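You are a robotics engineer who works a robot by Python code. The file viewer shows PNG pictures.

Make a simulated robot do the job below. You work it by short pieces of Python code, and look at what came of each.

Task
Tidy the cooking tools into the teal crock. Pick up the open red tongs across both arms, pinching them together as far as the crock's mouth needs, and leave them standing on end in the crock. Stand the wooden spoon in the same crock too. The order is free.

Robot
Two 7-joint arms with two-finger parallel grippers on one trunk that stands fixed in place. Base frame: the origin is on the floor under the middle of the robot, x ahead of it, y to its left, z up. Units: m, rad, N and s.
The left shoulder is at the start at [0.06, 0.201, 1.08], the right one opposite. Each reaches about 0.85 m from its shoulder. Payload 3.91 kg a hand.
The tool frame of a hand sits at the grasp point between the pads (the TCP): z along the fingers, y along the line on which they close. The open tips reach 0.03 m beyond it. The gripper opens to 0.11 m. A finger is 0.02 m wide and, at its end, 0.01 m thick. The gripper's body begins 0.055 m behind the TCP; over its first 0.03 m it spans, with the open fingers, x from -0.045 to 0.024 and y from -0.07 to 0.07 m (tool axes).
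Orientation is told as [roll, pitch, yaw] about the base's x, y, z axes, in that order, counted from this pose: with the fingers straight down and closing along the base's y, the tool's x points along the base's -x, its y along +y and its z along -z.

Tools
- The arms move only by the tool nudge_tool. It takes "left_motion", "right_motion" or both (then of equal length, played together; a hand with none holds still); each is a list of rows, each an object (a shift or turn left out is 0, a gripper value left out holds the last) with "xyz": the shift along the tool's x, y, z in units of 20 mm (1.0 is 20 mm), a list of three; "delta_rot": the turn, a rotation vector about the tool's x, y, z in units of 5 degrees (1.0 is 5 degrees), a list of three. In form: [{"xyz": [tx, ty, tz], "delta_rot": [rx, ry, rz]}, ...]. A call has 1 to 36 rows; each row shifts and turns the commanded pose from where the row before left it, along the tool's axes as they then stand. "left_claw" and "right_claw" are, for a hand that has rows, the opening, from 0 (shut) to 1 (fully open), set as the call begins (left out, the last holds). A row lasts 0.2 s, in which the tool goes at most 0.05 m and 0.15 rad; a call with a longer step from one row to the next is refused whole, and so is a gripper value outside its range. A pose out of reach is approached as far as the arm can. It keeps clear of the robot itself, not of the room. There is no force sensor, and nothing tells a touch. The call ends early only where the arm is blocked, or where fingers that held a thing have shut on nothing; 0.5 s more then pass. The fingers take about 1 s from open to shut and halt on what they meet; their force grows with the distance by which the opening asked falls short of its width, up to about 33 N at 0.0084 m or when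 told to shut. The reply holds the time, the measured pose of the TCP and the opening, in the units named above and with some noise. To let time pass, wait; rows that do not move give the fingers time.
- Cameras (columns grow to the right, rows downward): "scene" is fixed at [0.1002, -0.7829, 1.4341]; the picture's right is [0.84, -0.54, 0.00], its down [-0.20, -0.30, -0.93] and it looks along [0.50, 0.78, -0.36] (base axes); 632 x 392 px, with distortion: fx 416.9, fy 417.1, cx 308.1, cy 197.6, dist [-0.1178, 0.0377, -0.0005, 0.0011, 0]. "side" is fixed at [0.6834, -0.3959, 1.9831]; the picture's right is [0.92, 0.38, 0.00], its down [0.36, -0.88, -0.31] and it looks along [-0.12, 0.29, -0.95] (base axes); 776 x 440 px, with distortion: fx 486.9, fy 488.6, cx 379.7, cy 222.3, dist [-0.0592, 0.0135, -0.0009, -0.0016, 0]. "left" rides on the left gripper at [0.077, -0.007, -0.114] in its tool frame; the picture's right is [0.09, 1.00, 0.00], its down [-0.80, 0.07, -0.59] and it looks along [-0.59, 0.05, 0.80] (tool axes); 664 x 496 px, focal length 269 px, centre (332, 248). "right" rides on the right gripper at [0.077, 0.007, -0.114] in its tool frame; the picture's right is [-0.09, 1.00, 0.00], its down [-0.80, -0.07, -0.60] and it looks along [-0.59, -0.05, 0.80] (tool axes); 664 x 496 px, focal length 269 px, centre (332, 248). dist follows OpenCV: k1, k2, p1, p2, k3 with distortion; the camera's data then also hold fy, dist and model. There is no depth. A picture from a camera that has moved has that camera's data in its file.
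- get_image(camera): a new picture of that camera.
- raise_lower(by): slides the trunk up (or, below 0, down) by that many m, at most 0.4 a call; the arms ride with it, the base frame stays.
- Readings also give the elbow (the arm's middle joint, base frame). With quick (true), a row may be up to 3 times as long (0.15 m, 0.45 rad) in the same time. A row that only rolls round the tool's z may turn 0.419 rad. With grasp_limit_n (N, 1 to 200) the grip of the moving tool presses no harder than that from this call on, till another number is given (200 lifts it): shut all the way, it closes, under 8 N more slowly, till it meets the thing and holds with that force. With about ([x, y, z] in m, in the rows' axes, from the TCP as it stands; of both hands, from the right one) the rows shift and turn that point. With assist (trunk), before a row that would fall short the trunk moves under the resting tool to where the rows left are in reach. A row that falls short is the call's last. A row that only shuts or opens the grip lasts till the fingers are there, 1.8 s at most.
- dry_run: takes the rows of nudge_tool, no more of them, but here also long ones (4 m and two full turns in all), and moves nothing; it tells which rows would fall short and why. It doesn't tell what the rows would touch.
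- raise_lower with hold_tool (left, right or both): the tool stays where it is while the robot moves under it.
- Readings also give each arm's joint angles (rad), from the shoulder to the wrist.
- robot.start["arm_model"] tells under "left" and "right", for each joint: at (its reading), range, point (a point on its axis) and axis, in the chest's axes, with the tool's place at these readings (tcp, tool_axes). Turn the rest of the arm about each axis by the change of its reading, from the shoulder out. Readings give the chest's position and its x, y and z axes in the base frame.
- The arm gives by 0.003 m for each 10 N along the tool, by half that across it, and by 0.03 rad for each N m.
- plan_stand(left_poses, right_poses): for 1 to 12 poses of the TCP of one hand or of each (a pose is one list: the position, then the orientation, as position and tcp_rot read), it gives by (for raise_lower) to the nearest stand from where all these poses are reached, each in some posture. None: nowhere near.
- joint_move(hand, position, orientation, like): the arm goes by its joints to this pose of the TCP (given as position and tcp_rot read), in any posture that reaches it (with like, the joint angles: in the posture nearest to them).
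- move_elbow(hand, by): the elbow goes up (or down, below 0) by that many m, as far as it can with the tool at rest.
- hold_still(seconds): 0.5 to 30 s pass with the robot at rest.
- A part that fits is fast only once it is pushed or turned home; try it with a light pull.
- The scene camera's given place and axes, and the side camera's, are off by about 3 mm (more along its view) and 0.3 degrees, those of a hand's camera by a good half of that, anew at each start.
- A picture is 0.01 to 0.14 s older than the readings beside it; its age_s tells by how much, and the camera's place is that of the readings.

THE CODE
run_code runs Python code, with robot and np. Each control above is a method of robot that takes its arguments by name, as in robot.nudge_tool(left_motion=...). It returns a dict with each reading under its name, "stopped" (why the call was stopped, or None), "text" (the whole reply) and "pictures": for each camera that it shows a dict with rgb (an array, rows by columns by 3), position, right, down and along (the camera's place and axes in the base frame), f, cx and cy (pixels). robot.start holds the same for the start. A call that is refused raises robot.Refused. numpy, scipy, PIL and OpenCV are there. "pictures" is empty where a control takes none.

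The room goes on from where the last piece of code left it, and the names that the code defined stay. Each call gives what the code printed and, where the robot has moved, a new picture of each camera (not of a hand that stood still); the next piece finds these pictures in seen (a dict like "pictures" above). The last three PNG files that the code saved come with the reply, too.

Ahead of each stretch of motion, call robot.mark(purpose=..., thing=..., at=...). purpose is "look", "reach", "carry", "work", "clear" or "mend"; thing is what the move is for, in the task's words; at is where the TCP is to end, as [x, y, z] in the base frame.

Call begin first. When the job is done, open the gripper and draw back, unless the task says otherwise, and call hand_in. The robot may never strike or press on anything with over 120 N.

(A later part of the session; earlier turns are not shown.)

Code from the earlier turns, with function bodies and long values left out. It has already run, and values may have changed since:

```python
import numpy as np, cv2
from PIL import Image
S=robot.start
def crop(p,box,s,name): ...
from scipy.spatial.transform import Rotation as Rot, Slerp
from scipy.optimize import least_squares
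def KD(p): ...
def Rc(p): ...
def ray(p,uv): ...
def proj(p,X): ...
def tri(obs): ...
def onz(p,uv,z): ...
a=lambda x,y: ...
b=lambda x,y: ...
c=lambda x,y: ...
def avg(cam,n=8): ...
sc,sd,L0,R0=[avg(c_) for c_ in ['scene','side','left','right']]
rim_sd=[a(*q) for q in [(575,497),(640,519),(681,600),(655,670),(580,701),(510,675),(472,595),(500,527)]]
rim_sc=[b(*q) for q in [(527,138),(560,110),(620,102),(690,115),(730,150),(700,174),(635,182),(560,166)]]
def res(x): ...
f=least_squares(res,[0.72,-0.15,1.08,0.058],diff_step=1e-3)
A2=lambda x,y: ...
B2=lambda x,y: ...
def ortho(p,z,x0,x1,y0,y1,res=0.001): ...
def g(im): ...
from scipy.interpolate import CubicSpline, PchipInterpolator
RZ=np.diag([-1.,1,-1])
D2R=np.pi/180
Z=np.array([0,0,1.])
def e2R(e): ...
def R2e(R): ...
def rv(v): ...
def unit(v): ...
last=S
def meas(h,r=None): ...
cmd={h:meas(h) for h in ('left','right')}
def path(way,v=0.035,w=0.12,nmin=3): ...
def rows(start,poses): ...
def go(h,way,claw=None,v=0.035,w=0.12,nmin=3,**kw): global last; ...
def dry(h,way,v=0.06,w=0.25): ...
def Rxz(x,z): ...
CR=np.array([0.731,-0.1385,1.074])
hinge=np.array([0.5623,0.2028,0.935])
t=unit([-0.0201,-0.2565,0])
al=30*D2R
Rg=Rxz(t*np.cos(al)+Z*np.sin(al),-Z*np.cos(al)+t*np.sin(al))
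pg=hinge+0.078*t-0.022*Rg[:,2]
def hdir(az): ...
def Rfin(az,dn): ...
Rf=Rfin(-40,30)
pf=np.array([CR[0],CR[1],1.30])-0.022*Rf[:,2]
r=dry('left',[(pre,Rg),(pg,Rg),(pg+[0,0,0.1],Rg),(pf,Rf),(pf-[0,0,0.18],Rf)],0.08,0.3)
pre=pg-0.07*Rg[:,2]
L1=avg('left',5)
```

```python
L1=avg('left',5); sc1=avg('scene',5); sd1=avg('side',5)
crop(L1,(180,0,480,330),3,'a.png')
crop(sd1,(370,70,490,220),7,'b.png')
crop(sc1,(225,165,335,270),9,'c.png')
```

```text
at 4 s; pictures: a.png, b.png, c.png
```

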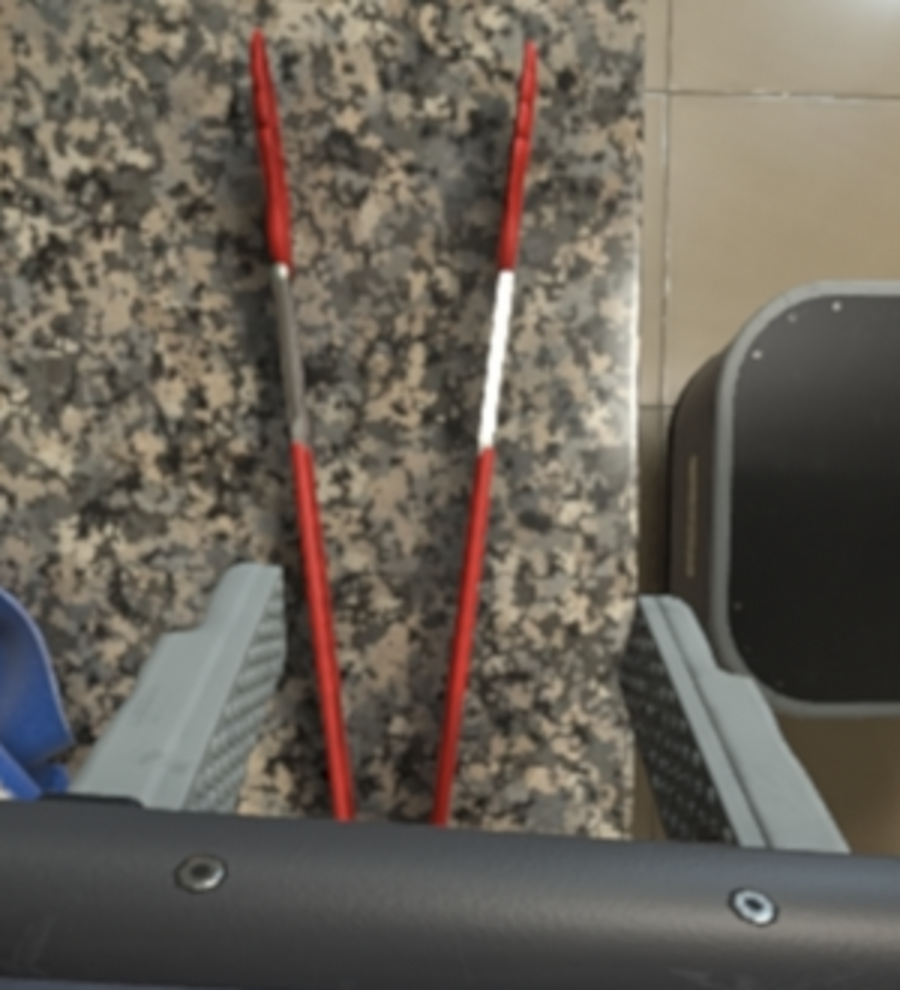

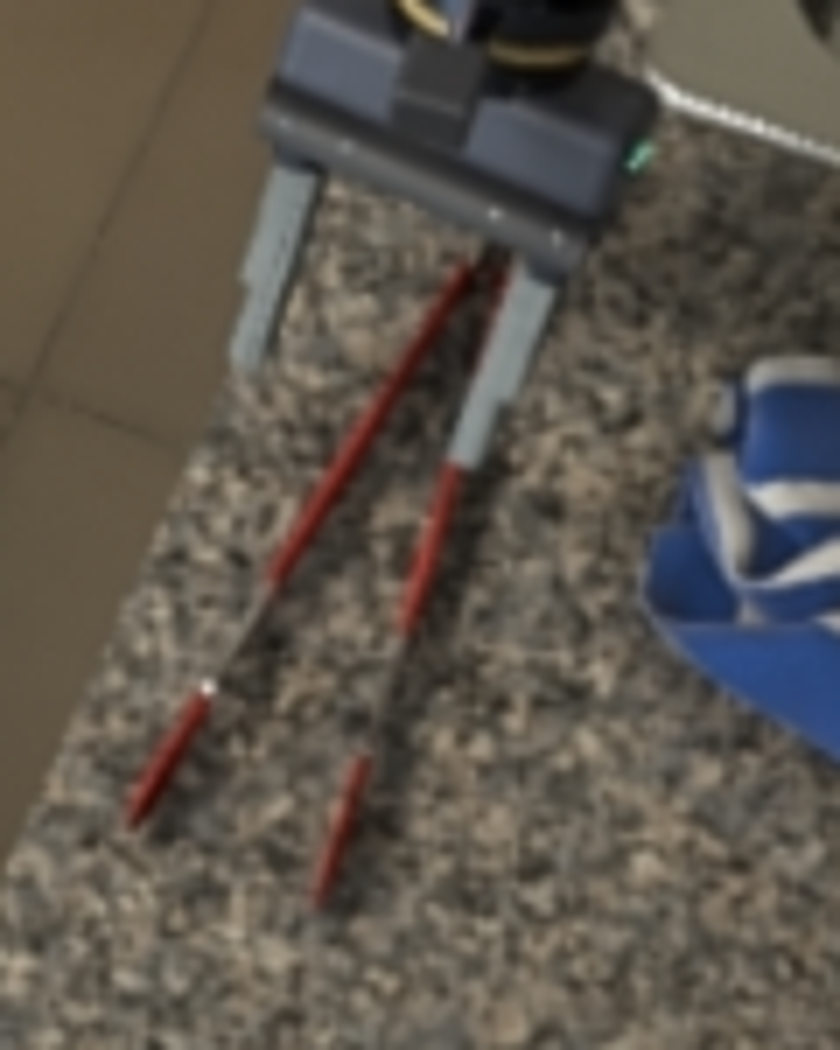

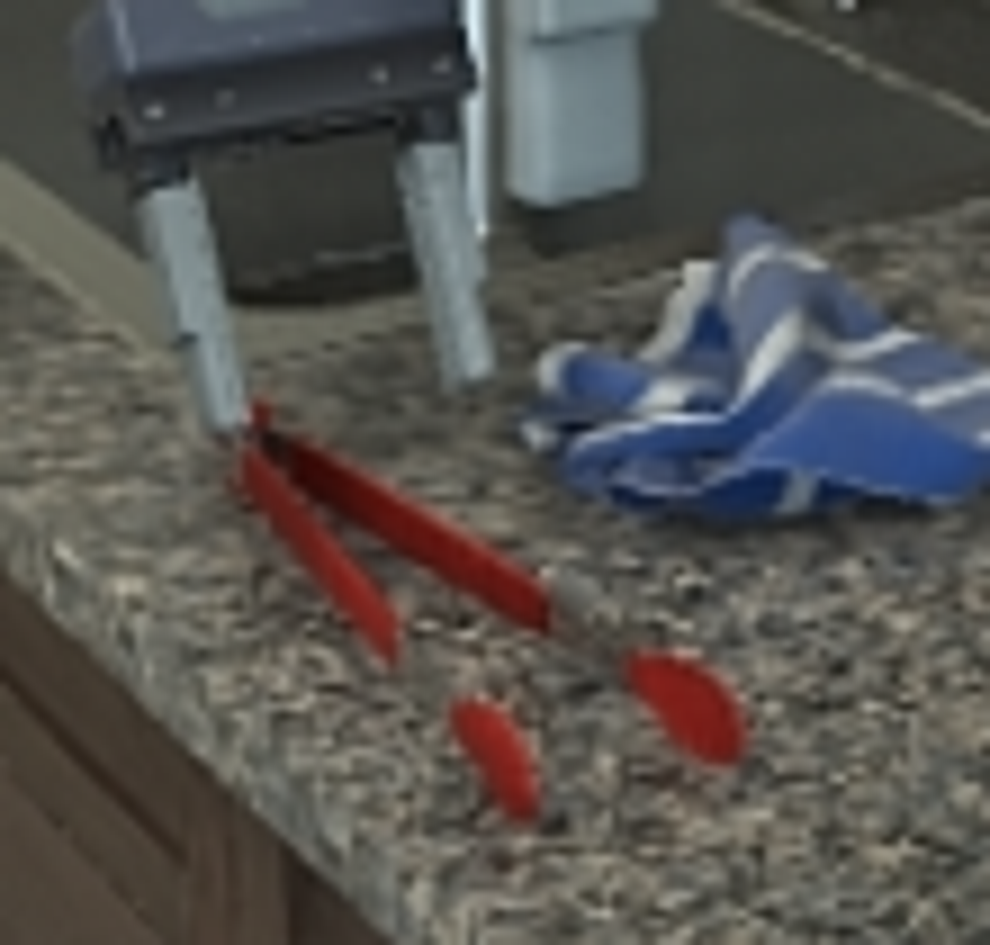

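```python
def U(x0,y0,s): return lambda x,y:(x0+x/s-.5,y0+y/s-.5)
a1,b1,c1=U(180,0,3),U(370,70,7),U(225,165,9)
T={}
for n,o in {'tipn':[(531,41),(131,827),(525,815)],'tipf':[(257,29),(319,908),(735,757)],'sln':[(487,449),(274,585),(392,645)],'slf':[(301,445),(408,631),(545,610)],'hn':[(507,269),(203,698),(462,710)],'hf':[(282,264),(362,757),(632,665)]}.items():
    T[n]=tri([(L1,a1(*o[0])),(sd1,b1(*o[1])),(sc1,c1(*o[2]))]);print(n,T[n],onz(L1,a1(*o[0]),0.937).round(4))
print('sleeve start',tri([(sd1,b1(466,268)),(sc1,c1(252,462))]),tri([(sd1,b1(507,265)),(sc1,c1(285,452))]))
print(onz(L1,a1(345,818),0.937),onz(L1,a1(440,822),0.937))
# plane features: matches to the side picture, then a small bundle adjustment
def matches(ref,p,box,z=0.92,hw=16,sr=16,step=24,thr=0.8):
    x0,x1,y0,y1=box
    A=g(ortho(ref,z,*box));B=g(ortho(p,z,*box));H,W=A.shape;out=[]
    ys=np.arange(y0,y1,0.001)[::-1]
    for i in range(hw+sr,H-hw-sr,step):
        for j in range(hw+sr,W-hw-sr,step):
            tp=A[i-hw:i+hw+1,j-hw:j+hw+1]
            X=np.array([x0+j*.001,ys[i],z])
            if X[0]<0.522 or tp.std()<5: continue
            m=cv2.matchTemplate(B[i-hw-sr:i+hw+sr+1,j-hw-sr:j+hw+sr+1],tp,cv2.TM_CCOEFF_NORMED)
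            _,mx,_,(u,v)=cv2.minMaxLoc(m)
            if mx<thr or u in(0,2*sr) or v in(0,2*sr):continue
            du=.5*(m[v,u-1]-m[v,u+1])/(m[v,u-1]-2*mx+m[v,u+1]);dv=.5*(m[v-1,u]-m[v+1,u])/(m[v-1,u]-2*mx+m[v+1,u])
            X2=X+[(u+du-sr)*.001,-(v+dv-sr)*.001,0]
            out.append((X,X2))
    return out
box=(0.49,0.9,-0.39,0.34)
views={'sc':sc,'L0':L0,'R0':R0,'L1':L1}
M={k:matches(sd,p,box) for k,p in views.items()}
def bundle():
    names=['sd']+list(views)
    def mv(p,x,X,z):
        o=p['position']+x[:3];d=(X-p['position'])@rv(x[3:]).T
        return o+d*((z-o[2])/d[:,2:3])
    def res(x):
        z=x[0];c_=x[1:].reshape(-1,6);r=[]
        for i,k in enumerate(names):
            s=1 if k in('sd','sc') else 0.6
            r+=list(c_[i,:3]/(.003*s))+list(c_[i,3:]/(.005*s))
            if k=='sd' or not M[k]:continue
            m=np.array(M[k]);e=(mv(sd,c_[0],m[:,0],z)-mv(views[k],c_[i],m[:,1],z))[:,:2].ravel()/.0006
            r+=list(np.sign(e)*np.sqrt(2*np.log1p(e**2/2)))
        return np.array(r)
    f=least_squares(res,np.r_[0.92,np.zeros(6*len(names))],x_scale=0.003)
    print('z',f.x[0],np.sqrt(np.linalg.inv(f.jac.T@f.jac)[0,0]),'rms',f.fun.std())
    for k,x in zip(names,f.x[1:].reshape(-1,6)):print(k,len(M.get(k,[])),x.round(4))
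    return f.x[0],dict(zip(names,f.x[1:].reshape(-1,6)))
zc,corr=bundle()
```

```text
tipn (array([0.537 , 0.0071, 0.9326]), [array([ 0.6, -0.3]), array([-0.2, -0.8]), array([0.8, 0.4])]) [0.5381 0.0103 0.937 ]
tipf (array([0.6047, 0.0054, 0.9316]), [array([ 0.9, -0.3]), array([-0.2, -1.1]), array([1.1, 0.4])]) [0.6044 0.0093 0.937 ]
sln (array([0.5489, 0.1063, 0.9386]), [array([ 0.4, -1.2]), array([-0.1, -1.4]), array([0.9, 0.6])]) [0.5491 0.1068 0.937 ]
slf (array([0.5976, 0.1057, 0.9385]), [array([-1.5, -0.9]), array([-0.2, -0.5]), array([-0. ,  0.3])]) [0.5967 0.106  0.937 ]
hn (array([0.5441, 0.06  , 0.9373]), [array([-0.1, -4.4]), array([ 0.9, -1.5]), array([-0.1,  1.2])]) [0.5439 0.063  0.937 ]
hf (array([0.6006, 0.06  , 0.9368]), [array([-0.7, -3.5]), array([ 0.6, -1.2]), array([-0. ,  0.9])]) [0.6002 0.0625 0.937 ]
sleeve start (array([0.5673, 0.2407, 0.9445]), [array([-0.3, -0.6]), array([0.5, 0.2])]) (array([0.581 , 0.2472, 0.943 ]), [array([-0.1, -0.1]), array([0.1, 0. ])])
[0.5877579  0.20304892 0.937     ] [0.56213021 0.20456558 0.937     ]
z 0.9141607484868941 0.0014968428370910581 rms 0.7931245841984267
sd 0 [ 0.0009 -0.0011 -0.0022  0.0033  0.0005 -0.0007]
sc 184 [ 0.0007  0.0027 -0.0037 -0.0049  0.0022 -0.0004]
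L0 110 [ 0.0003  0.0006 -0.      0.0014  0.0007 -0.0007]
R0 159 [-0.0011 -0.0015  0.0013 -0.0015 -0.0032  0.0004]
L1 43 [ 0.0002  0.0004  0.0008 -0.0011  0.0001  0.0006]
at 4 s; pictures: none, as the robot has not moved
```

```python
def fix(p,k):
    q=dict(p);x=corr[k];R=rv(x[3:]);q['position']=p['position']+x[:3]
    for n in('right','down','along'):q[n]=R@p[n]
    return q
sdF,scF,L1F=fix(sd,'sd'),fix(sc,'sc'),fix(L1,'L1')
for n,o in {'tipn':[(531,41),(131,827),(525,815)],'tipf':[(257,29),(319,908),(735,757)],'sln':[(487,449),(274,585),(392,645)],'slf':[(301,445),(408,631),(545,610)],'hn':[(507,269),(203,698),(462,710)],'hf':[(282,264),(362,757),(632,665)]}.items():
    T[n]=tri([(L1F,a1(*o[0])),(sdF,b1(*o[1])),(scF,c1(*o[2]))]);print(n,T[n])
def res(x):
    r=[]
    for p,pts in ((sdF,rim_sd),(scF,rim_sc)):
        t_=np.linspace(0,2*np.pi,2880)
        C=proj(p,np.c_[x[0]+x[3]*np.cos(t_),x[1]+x[3]*np.sin(t_),np.full_like(t_,x[2])])
        for uv in pts: r.append(np.min(np.linalg.norm(C-uv,axis=1)))
    return r
f=least_squares(res,[0.731,-0.137,1.07,0.058],diff_step=1e-3);print('rim',f.x)
CR=f.x[:3].copy()
def overlay(p,box,s,curves,name):
    im=np.array(Image.fromarray(p['rgb']).crop(box).resize((int((box[2]-box[0])*s),int((box[3]-box[1])*s)),Image.BICUBIC))
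    for C in curves:
        for u in (proj(p,C)+.5-box[:2])*s: cv2.circle(im,(int(u[0]),int(u[1])),2,(255,255,0),-1)
    Image.fromarray(im).save(name)
def circ(r,z,n=40):
    t_=np.linspace(0,2*np.pi,n);return np.c_[CR[0]+r*np.cos(t_),CR[1]+r*np.sin(t_),np.full(n,z)]
overlay(sdF,(410,222,500,312),9,[circ(.052,CR[2]),circ(.050,0.923)],'a.png')
overlay(scF,(345,185,425,285),9,[circ(.052,CR[2]),circ(.056,0.915)],'b.png')
print('old hinge',tri([(sdF,a(489,104)),(scF,b(108,198)),(fix(L0,'L0'),c(858,380))]))
```

```text
tipn (array([0.5367, 0.0068, 0.9282]), [array([0.4, 4.4]), array([-1. ,  0.6]), array([ 0.8, -1. ])])
tipf (array([0.6049, 0.0052, 0.927 ]), [array([2.5, 4.9]), array([-0.9,  0.4]), array([ 1.2, -1. ])])
sln (array([0.5488, 0.1072, 0.9321]), [array([0.1, 2.2]), array([-0.8,  0.1]), array([ 0.7, -0.3])])
slf (array([0.5981, 0.1067, 0.9319]), [array([-0.3,  2.6]), array([-0.7,  1.1]), array([-0.1, -0.7])])
hn (array([0.5438, 0.0602, 0.9319]), [array([-0.3, -0.3]), array([0.1, 0. ]), array([-0.2,  0. ])])
hf (array([0.6009, 0.0603, 0.9313]), [array([0.7, 0.8]), array([-0. ,  0.3]), array([ 0. , -0.2])])
rim [ 0.73248585 -0.13372327  1.06468208  0.05806425]
old hinge (array([0.5643, 0.2074, 0.9401]), [array([-0.2,  0.2]), array([ 0.6, -0.3]), array([ 0.6, -0.8])])
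at 4 s; pictures: a.png, b.png
```

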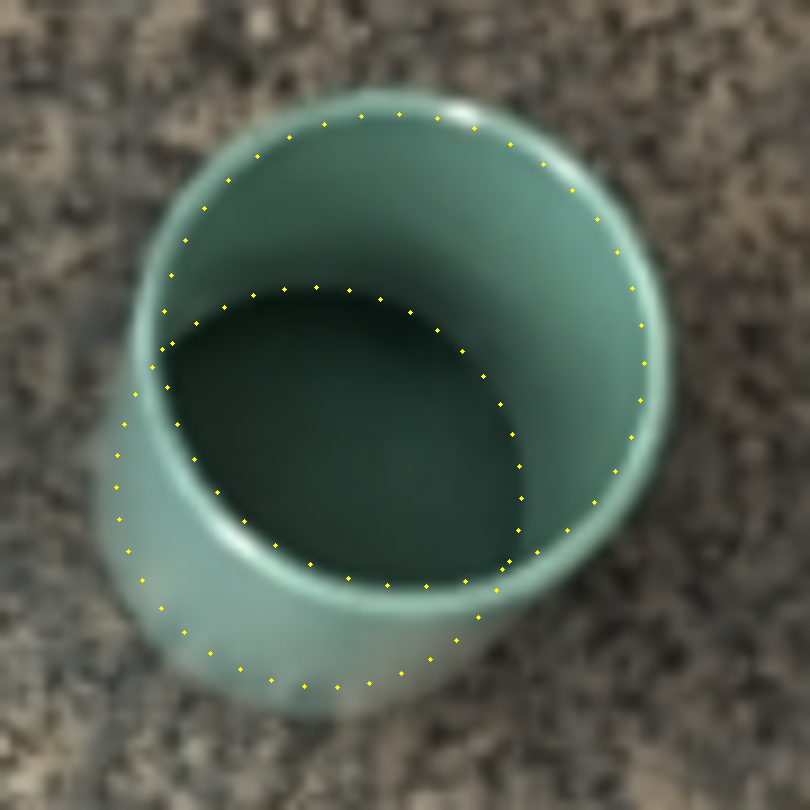

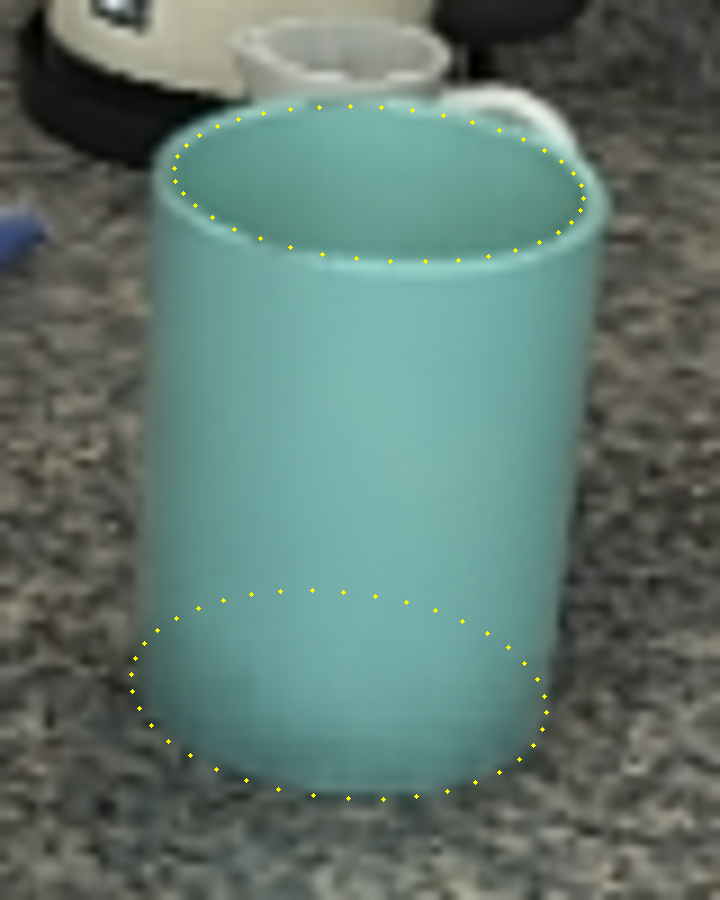

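```python
t=unit([-0.024,-1,0])
Rg=Rxz(t*np.cos(al)+Z*np.sin(al),-Z*np.cos(al)+t*np.sin(al))
pg=np.array([0.5750,0.198,0.9505])
robot.mark(purpose='reach',thing='red tongs',at=pg.round(3).tolist())
go('left',[(pg+[-0.001,-0.002,0.032],Rg),(pg,Rg)],v=0.02)
L2=avg('left',3); sc2=avg('scene',3)
crop(L2,(180,0,480,330),3,'a.png')
crop(sc2,(225,165,335,270),9,'c.png')
```

```text
6 rows; stopped None err [0.0003 0.0003 0.0014] [-0.002  0.    -0.004]
clock: 5.8
left_position: [0.5753, 0.1983, 0.9519]
left_tcp_rot: [0.0, 0.526, 1.543]
left_width: 0.0684
left_joint angles: [-0.023, 0.841, -0.302, 1.25, 0.433, 1.157, 1.166]
left_elbow: [0.3125, 0.2696, 1.2936]
right_position: [0.3854, -0.2241, 1.2562]
right_tcp_rot: [0.001, 0.002, -0.001]
right_width: 0.11
right_joint angles: [-0.478, 0.089, -0.169, 1.388, -0.323, 1.766, 0.26]
right_elbow: [0.0857, -0.3039, 1.3992]
left joints allow a turn about the tool's z of: [4.887, -2.094]
trunk travel left (down, up): [-0.524, 0.066]
chest position: [0.002, 0.001, 1.0795]
chest axes: [[1.0, 0.0, -0.002], [0.0, 1.0, 0.0], [0.002, 0.0, 1.0]]
at 6 s; pictures: scene, left, side, a.png, c.png
```

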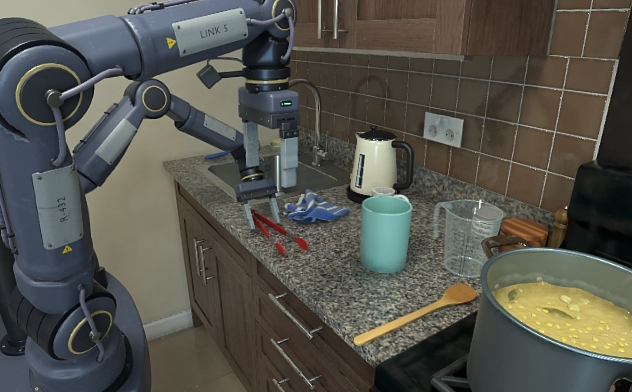

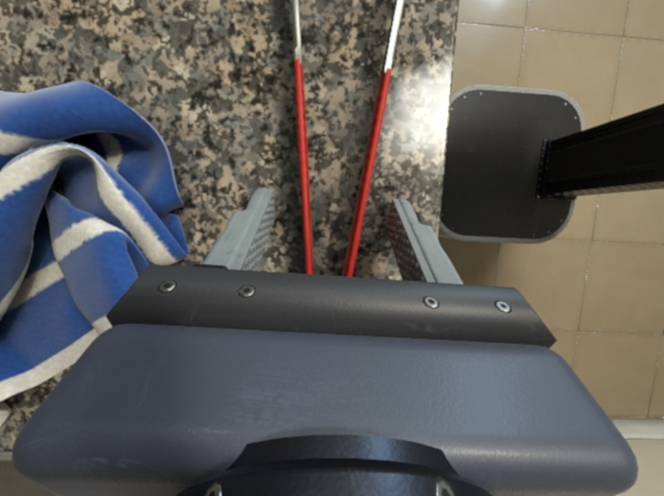

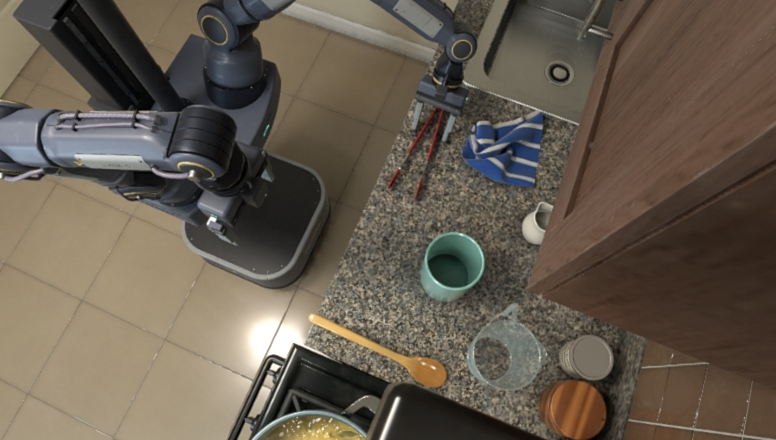

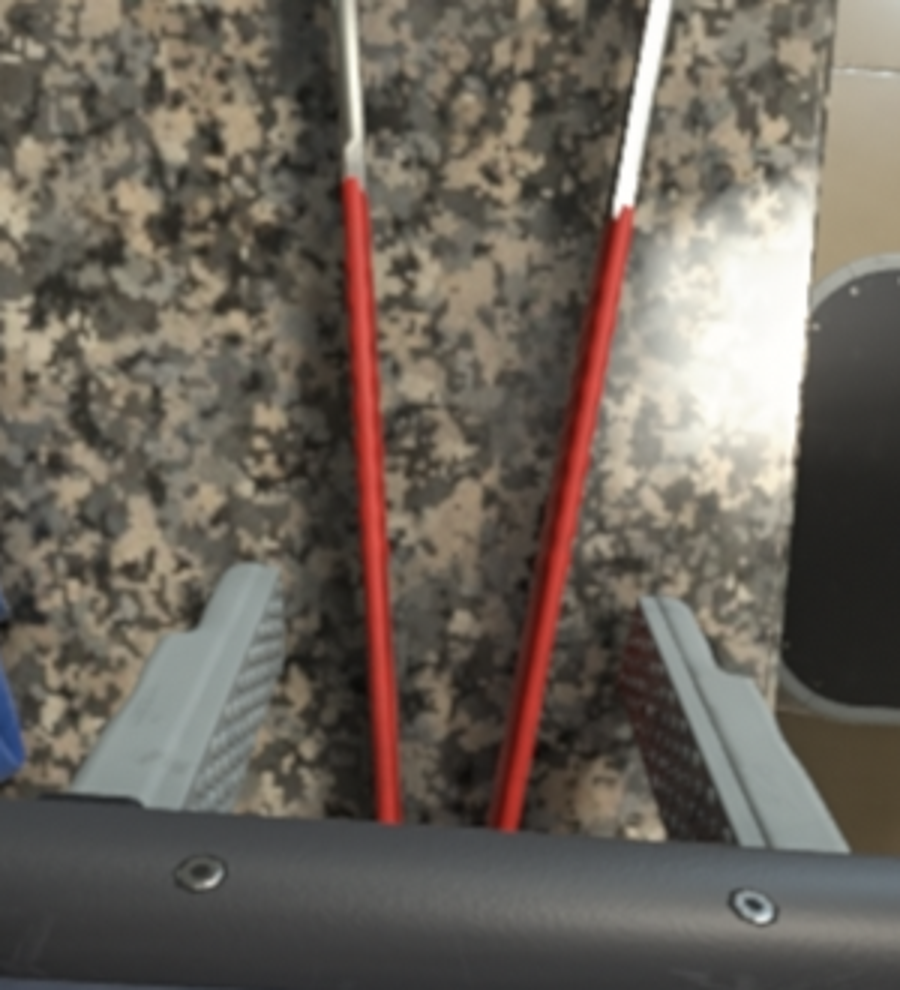

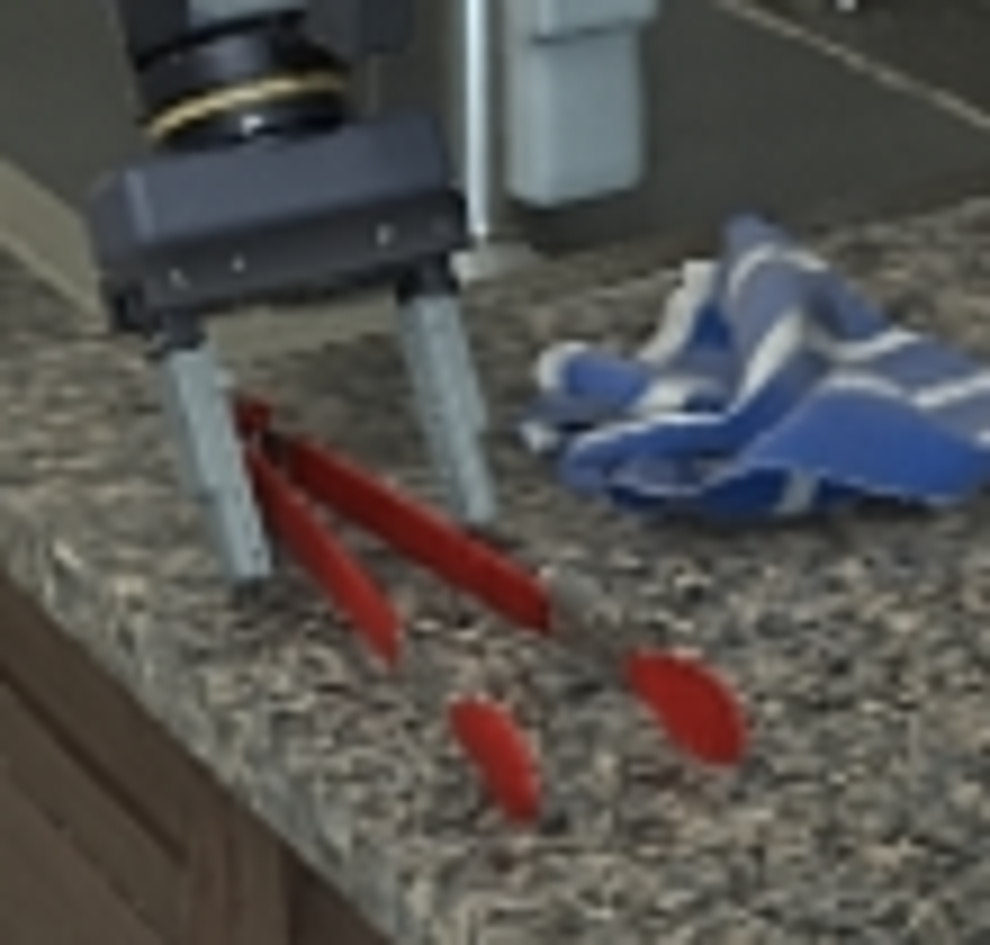

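```python
m=np.array(matches(L1,L2,(0.50,0.68,0.07,0.22),z=0.915,hw=8,sr=6,step=8,thr=0.85))
X=np.array([tri([(L1,proj(L1,u)[0]),(L2,proj(L2,v)[0])])[0] for u,v in m]); zc2=np.median(X[:,2]); print(len(X),zc2,np.percentile(X[:,2],[25,75]))
if abs(zc2-0.916)<0.004:
    last=robot.nudge_tool(left_motion=[{}],left_claw=0.0,grasp_limit_n=28); print(last['text'])
    L3=avg('left',3); sc3=avg('scene',3); sd3=avg('side',3)
    crop(L3,(180,0,480,330),3,'a.png'); crop(sd3,(370,70,490,220),7,'b.png'); crop(sc3,(225,165,335,270),9,'c.png')
```

```text
171 0.9135 [0.9131 0.9144]
clock: 8.2
left_position: [0.5745, 0.1979, 0.9521]
left_tcp_rot: [0.0, 0.523, 1.546]
left_width: 0.0125
left_joint angles: [-0.024, 0.838, -0.304, 1.253, 0.431, 1.154, 1.168]
left_elbow: [0.3111, 0.273, 1.2952]
right_position: [0.3846, -0.2239, 1.2561]
right_tcp_rot: [0.001, 0.002, -0.001]
right_width: 0.11
right_joint angles: [-0.478, 0.089, -0.169, 1.388, -0.323, 1.766, 0.26]
right_elbow: [0.0857, -0.3039, 1.3992]
left joints allow a turn about the tool's z of: [4.887, -2.094]
trunk travel left (down, up): [-0.524, 0.066]
chest position: [0.002, 0.0011, 1.0794]
chest axes: [[1.0, 0.0, -0.002], [0.0, 1.0, -0.0001], [0.002, 0.0001, 1.0]]
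at 8 s; pictures: scene, left, side, a.png, b.png, c.png
```

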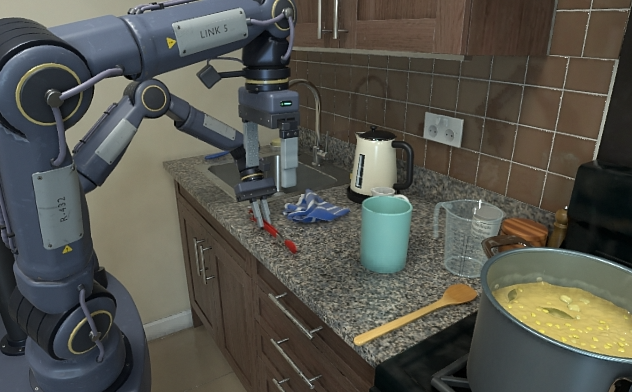

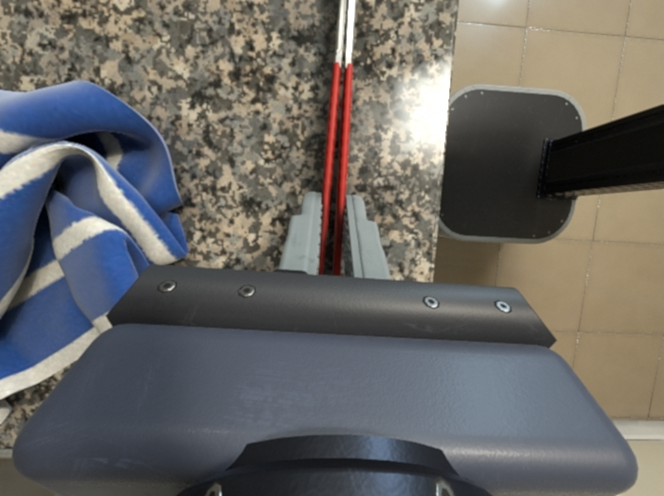

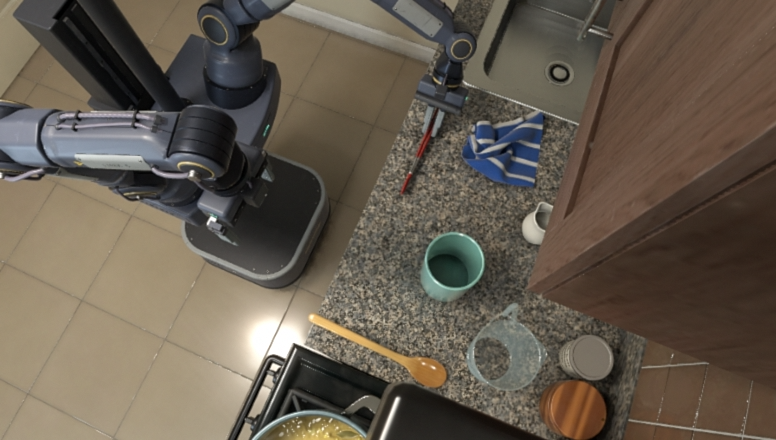

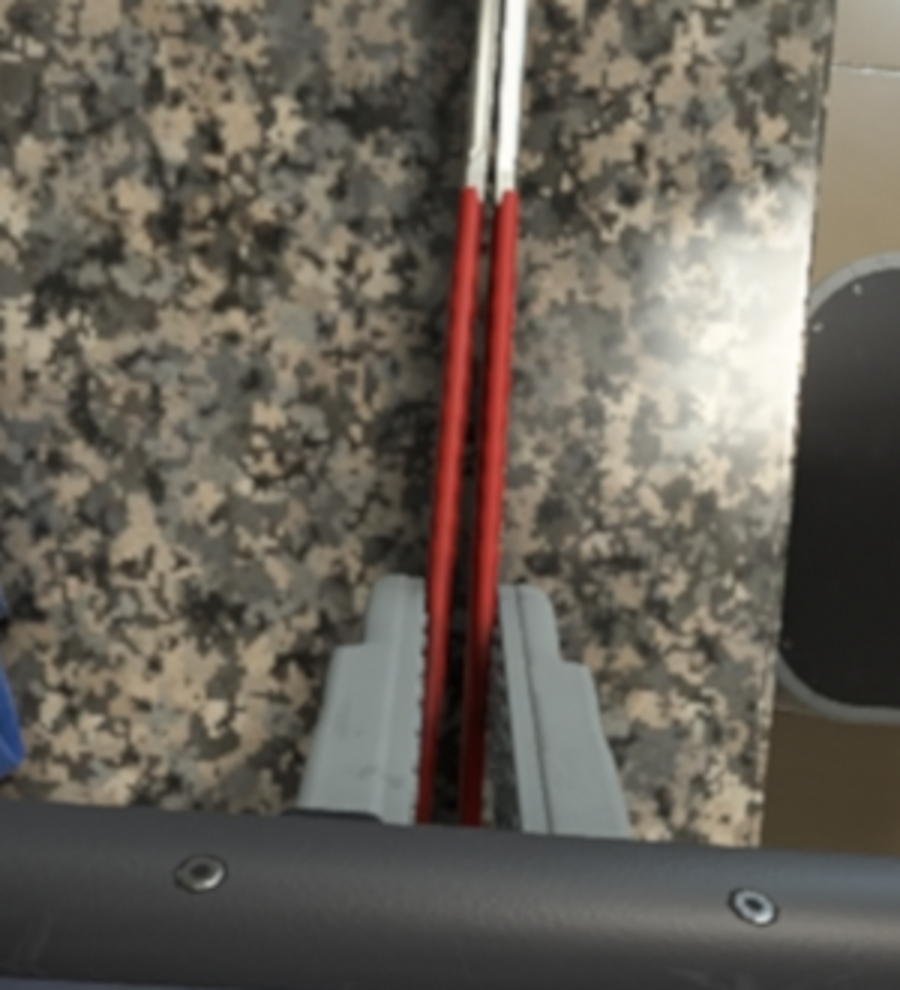

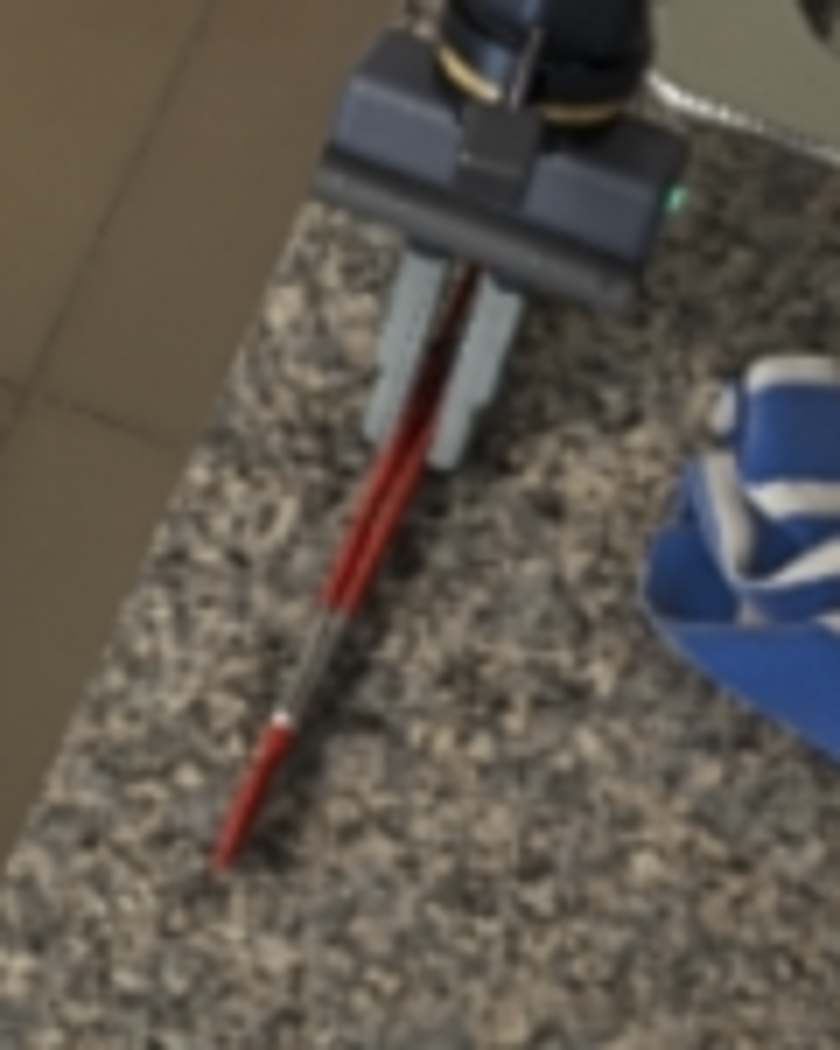

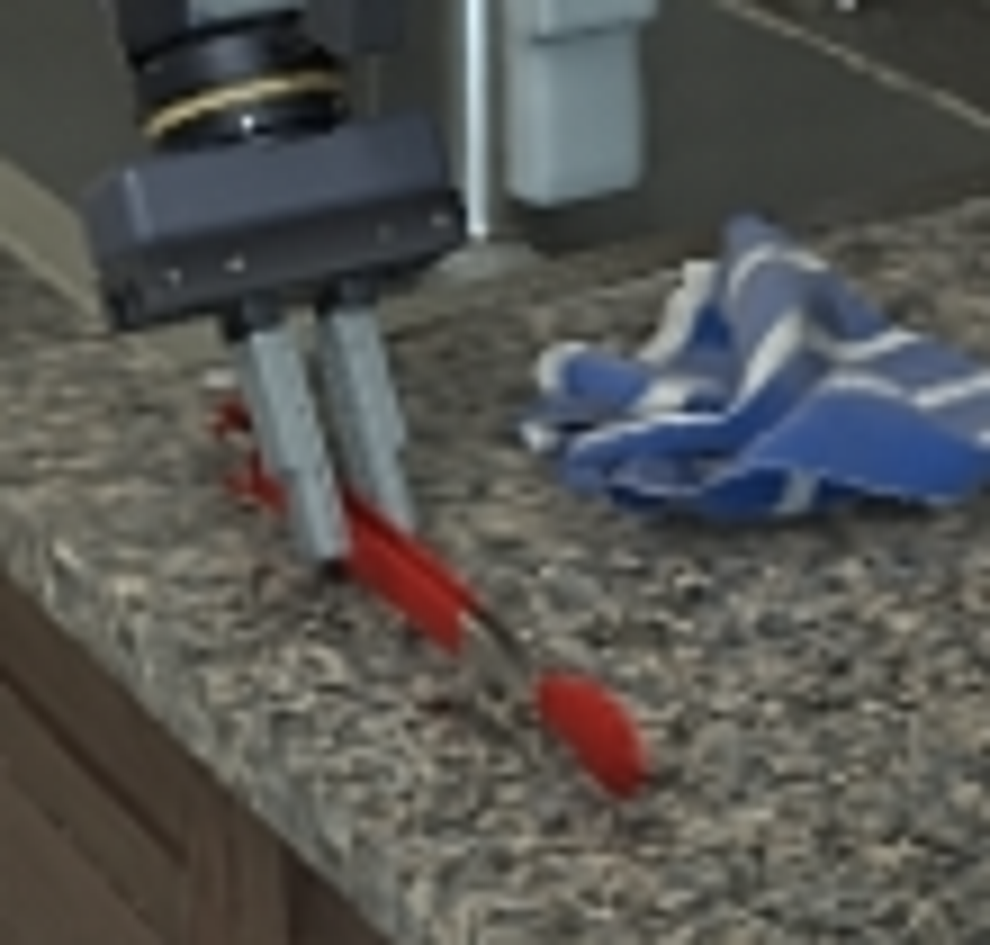

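```python
p0,R0_=meas('left')
tip=tri([(sdF,b1(222,869)),(scF,c1(638,782))]); print(tip)
sl=tri([(sdF,b1(338,610)),(scF,c1(468,625)),(L3,a1(489,190))]); print(sl)
tipT=R0_.T@(np.array([tip[0][0],tip[0][1],0.930])-p0); axT=R0_.T@t; print(tipT,axT)
def tongs_pose(u,z,lean,az=-45):
    R=Rfin(az,30-lean); tp=np.r_[CR[:2],z]+u*hdir(az); return tp-R@tipT,R
above=tongs_pose(-0.008,1.092,4)
sl_=Slerp([0,1],Rot.from_matrix([Rg,above[1]]))
way=[(pg+[0,-0.004,0.06],Rg),(np.array([0.625,0.085,1.19]),sl_(0.42).as_matrix()),(np.array([0.685,-0.06,1.295]),sl_(0.85).as_matrix()),above]
for p,R in path([cmd['left']]+way,0.03,0.11): print(p.round(3),(p+R@tipT).round(3))
dry('left',way+[tongs_pose(-0.005,0.922,12)])
e1=onz(sdF,a(66,794),0.92);e2=onz(sdF,a(547,1008),0.925);print(e1,e2)
s=unit((e2-e1)*[1,1,0]); be=35*D2R
Rs=Rxz(-s,-Z*np.cos(be)+s*np.sin(be)); ps=e1+0.12*s-0.03*Rs[:,2]
def Rsp(az,dn): return Rxz(Z,hdir(az)*np.cos(dn*D2R)-Z*np.sin(dn*D2R))
Ra=Rsp(45,32); pa=np.r_[CR[:2],1.29]-0.03*Ra[:,2]
print(Rot.from_matrix(Ra@Rs.T).as_rotvec())
dry('right',[(ps+[-0.03,0,0.07],Rs),(ps,Rs),(ps+[0,0,0.08],Rs),(pa,Ra),(pa-[0.03,0.03,0.17],Rsp(45,22))],0.08,0.3)
```

```text
(array([0.5715, 0.0084, 0.9246]), [array([-0. , -0.1]), array([0., 0.])])
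(array([0.5728, 0.1061, 0.9332]), [array([-0.7,  0.3]), array([ 0.4, -0.5]), array([-0.3,  3.1])])
[ 0.15314395 -0.00169934  0.11380555] [ 8.66324358e-01 -8.00933117e-04  4.99481195e-01]
[0.575 0.198 0.96 ] [0.572 0.008 0.938]
[0.575 0.197 0.98 ] [0.572 0.007 0.958]
[0.575 0.194 1.009] [0.572 0.005 0.987]
[0.576 0.189 1.038] [ 5.700e-01 -1.000e-03  1.014e+00]
[0.58  0.179 1.065] [ 0.564 -0.009  1.036]
[0.585 0.169 1.085] [ 0.558 -0.016  1.049]
[0.589 0.159 1.101] [ 0.552 -0.022  1.057]
[0.594 0.15  1.115] [ 0.548 -0.028  1.063]
[0.599 0.14  1.128] [ 0.545 -0.032  1.067]
[0.604 0.13  1.141] [ 0.543 -0.036  1.07 ]
[0.609 0.12  1.153] [ 0.542 -0.04   1.072]
[0.614 0.109 1.164] [ 0.543 -0.043  1.074]
[0.619 0.098 1.177] [ 0.546 -0.047  1.076]
[0.625 0.085 1.19 ] [ 0.55  -0.051  1.079]
[0.631 0.071 1.204] [ 0.557 -0.056  1.083]
[0.637 0.058 1.218] [ 0.564 -0.061  1.088]
[0.642 0.044 1.232] [ 0.573 -0.066  1.093]
[0.648 0.029 1.245] [ 0.582 -0.071  1.097]
[0.654 0.015 1.257] [ 0.593 -0.076  1.101]
[6.600e-01 1.000e-03 1.268e+00] [ 0.604 -0.081  1.105]
[ 0.666 -0.013  1.278] [ 0.617 -0.087  1.109]
[ 0.671 -0.027  1.286] [ 0.631 -0.092  1.111]
[ 0.677 -0.041  1.292] [ 0.645 -0.098  1.112]
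[ 0.683 -0.055  1.295] [ 0.66  -0.104  1.112]
[ 0.688 -0.068  1.294] [ 0.676 -0.11   1.109]
[ 0.694 -0.08   1.291] [ 0.693 -0.116  1.104]
[ 0.698 -0.091  1.286] [ 0.71  -0.122  1.098]
[ 0.702 -0.098  1.282] [ 0.721 -0.126  1.094]
[ 0.703 -0.102  1.28 ] [ 0.727 -0.128  1.092]
17 every row is in reach
[ 0.49069982 -0.33050894  0.92      ] [ 0.80917812 -0.33617183  0.925     ]
[ 1.81344866  0.73233708 -1.70827132]
20 every row is in reach
at 8 s; pictures: scene, side
```

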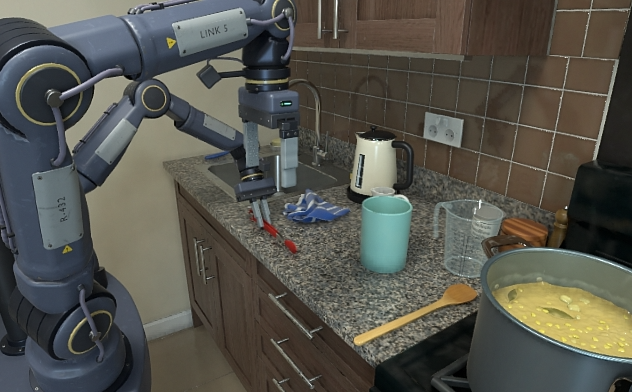

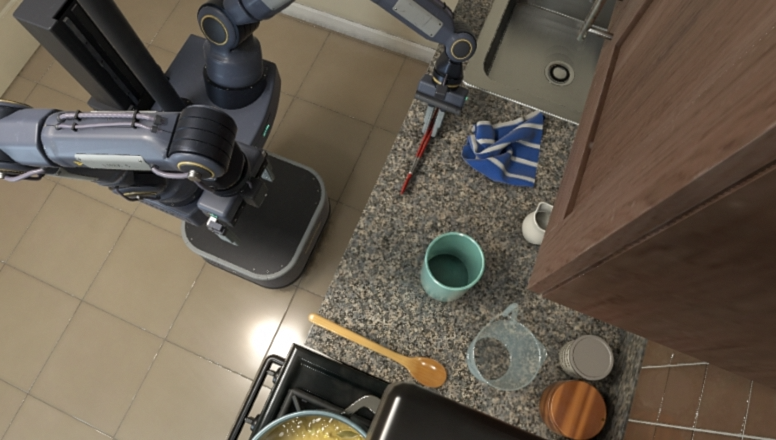

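```python
fin=tongs_pose(-0.005,0.922,12)
robot.mark(purpose='carry',thing='red tongs',at=fin[0].round(3).tolist())
go('left',way,v=0.03,w=0.11)
L4=avg('left',3); sc4=avg('scene',5); sd4=avg('side',5)
p0,R0_=meas('left'); line=np.array([p0+R0_@(tipT-axT*d) for d in (0,0.05,0.1,0.15,0.2,0.258)])
overlay(fix(sd4,'sd'),(400,150,520,310),6,[line,circ(.053,CR[2])],'a.png')
overlay(fix(sc4,'sc'),(310,50,450,285),4.5,[line,circ(.053,CR[2])],'b.png')
```

```text
29 rows; stopped None err [-0.0007 -0.0011  0.001 ] [ 0.001 -0.005 -0.001]
clock: 14.9
left_position: [0.7025, -0.1031, 1.2805]
left_tcp_rot: [0.009, -1.12, -0.794]
left_width: 0.0125
left_joint angles: [-0.407, 0.888, 0.204, 0.693, -0.059, 0.681, -0.449]
left_elbow: [0.3002, 0.1779, 1.3155]
right_position: [0.3859, -0.2264, 1.2556]
right_tcp_rot: [0.003, 0.002, -0.001]
right_width: 0.11
right_joint angles: [-0.478, 0.089, -0.169, 1.388, -0.323, 1.766, 0.26]
right_elbow: [0.0857, -0.3039, 1.3992]
left joints allow a turn about the tool's z of: [2.793, -3.665]
trunk travel left (down, up): [-0.524, 0.066]
chest position: [0.0024, -0.0012, 1.0798]
chest axes: [[1.0, 0.0, -0.0021], [0.0, 1.0, 0.0006], [0.0021, -0.0006, 1.0]]
at 15 s; pictures: scene, left, side, a.png, b.png
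```

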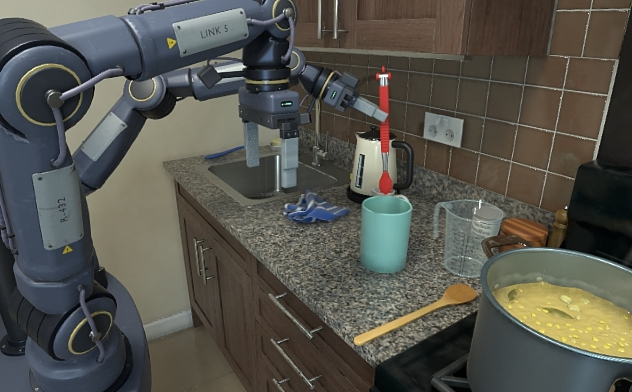

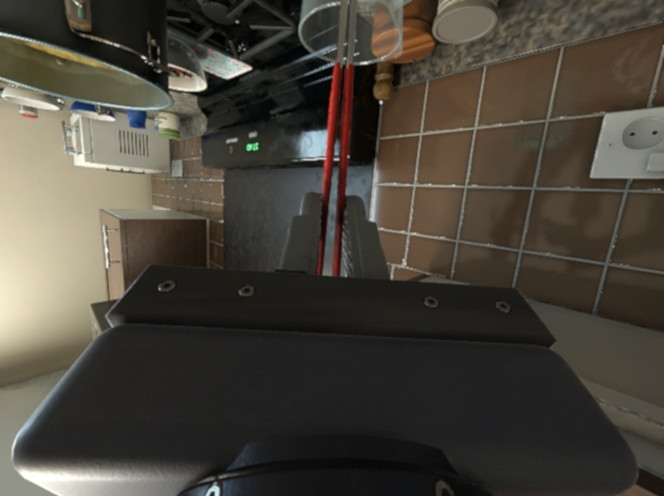

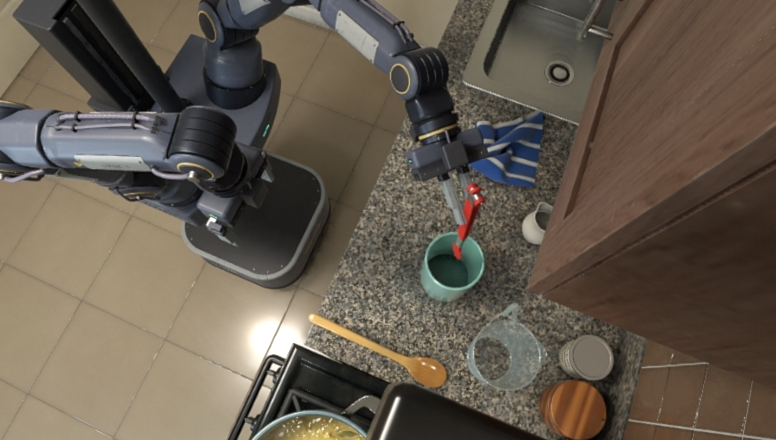

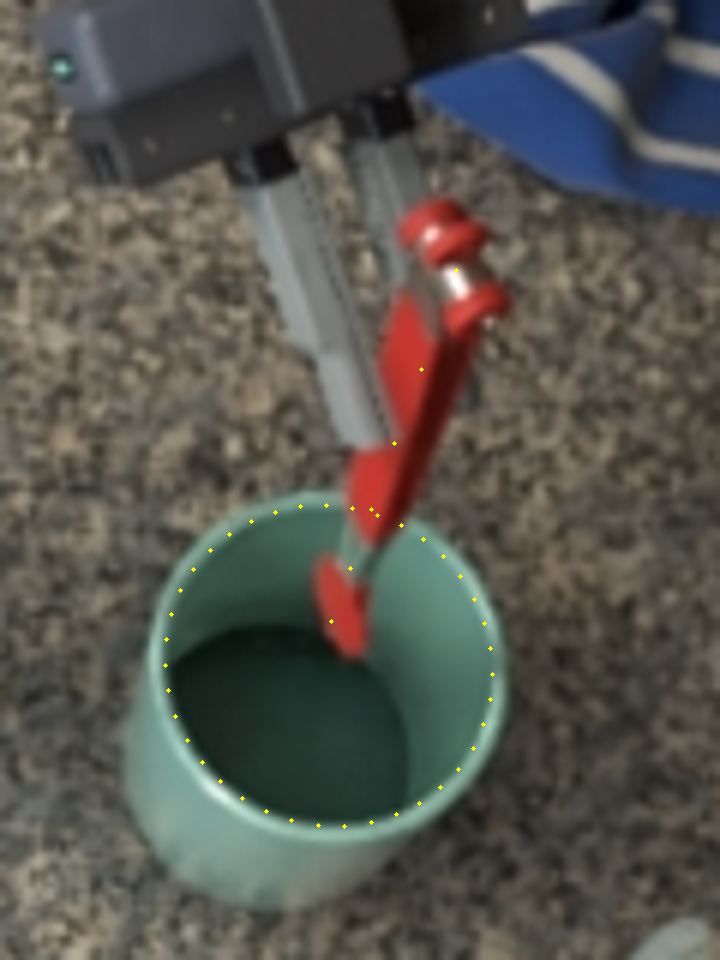

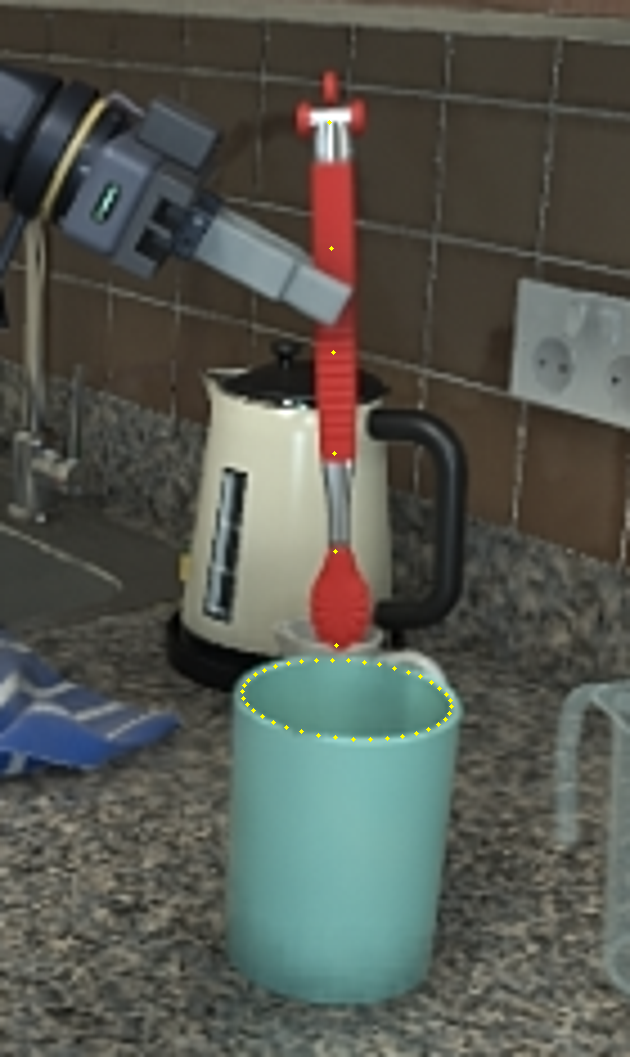

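```python
a4,b4=U(400,150,6),U(310,50,4.5)
tp=tri([(sdF,a4(337,628)),(scF,b4(341,651))]);hg=tri([(sdF,a4(453,262)),(scF,b4(331,118))])
print(tp,line[0],hg,line[-1])
tipT=R0_.T@(tp[0]-p0); axT=unit(R0_.T@(tp[0]-hg[0])); print(tipT,axT)
fin=tongs_pose(-0.005,0.9215,12)
ax=fin[1]@axT; tpf=fin[0]+fin[1]@tipT; atrim=tpf+ax*(CR[2]-tpf[2])/ax[2]
print(fin[0],(atrim-CR)@hdir(-45),(atrim-CR)@hdir(45),'cam',fin[0]+fin[1]@[.077,-.007,-.114],'ftip',fin[0]+fin[1]@[.01,0,.03])
```

```text
(array([ 0.7299, -0.1294,  1.0896]), [array([0.1, 0.2]), array([-0.2, -0. ])]) [ 0.72706099 -0.12905017  1.09306733] (array([ 0.7124, -0.1167,  1.353 ]), [array([0.3, 0.6]), array([-0.4, -0.1])]) [ 0.71333612 -0.11644684  1.35039355]
[1.55289127e-01 4.82949834e-05 1.17347964e-01] [0.86192863 0.008975   0.50695019]
[ 0.68393175 -0.08523747  1.10545125] -0.03664375117225364 -0.0013161210385213516 cam [0.58549206 0.00330273 1.06744784] ftip [ 0.70192163 -0.10322735  1.08667018]
at 15 s; pictures: none, as the robot has not moved
```

```python
go('left',[tongs_pose(-0.005,0.96,10.5),fin],v=0.02,w=0.06)
L5=avg('left',3); sc5=avg('scene',5); sd5=avg('side',5)
p0,R0_=meas('left'); line=np.array([p0+R0_@(tipT-axT*d) for d in (0,0.05,0.1,0.15,0.2,0.264)]);print(line[0])
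overlay(fix(sd5,'sd'),(400,170,510,310),7,[line,circ(.053,CR[2])],'a.png')
overlay(fix(sc5,'sc'),(300,110,440,285),5.5,[line,circ(.053,CR[2])],'b.png')
```

```text
11 rows; stopped None err [-0.0005 -0.0004  0.0037] [ 0.005  0.    -0.005]
clock: 17.6
left_position: [0.6834, -0.0856, 1.1092]
left_tcp_rot: [0.01, -1.253, -0.8]
left_width: 0.0125
left_joint angles: [-0.026, 0.942, 0.552, 1.316, -0.063, 0.005, -0.75]
left_elbow: [0.3326, 0.2635, 1.2684]
right_position: [0.3858, -0.226, 1.2557]
right_tcp_rot: [0.003, 0.002, -0.001]
right_width: 0.11
right_joint angles: [-0.478, 0.089, -0.169, 1.388, -0.325, 1.766, 0.262]
right_elbow: [0.0857, -0.3039, 1.3992]
left joints allow a turn about the tool's z of: [5.061, -6.283]
trunk travel left (down, up): [-0.524, 0.066]
chest position: [0.0024, -0.0009, 1.0799]
chest axes: [[1.0, 0.0, -0.0021], [0.0, 1.0, 0.0004], [0.0021, -0.0004, 1.0]]
[ 0.7281286  -0.12990068  0.92502057]
at 18 s; pictures: scene, left, side, a.png, b.png
```

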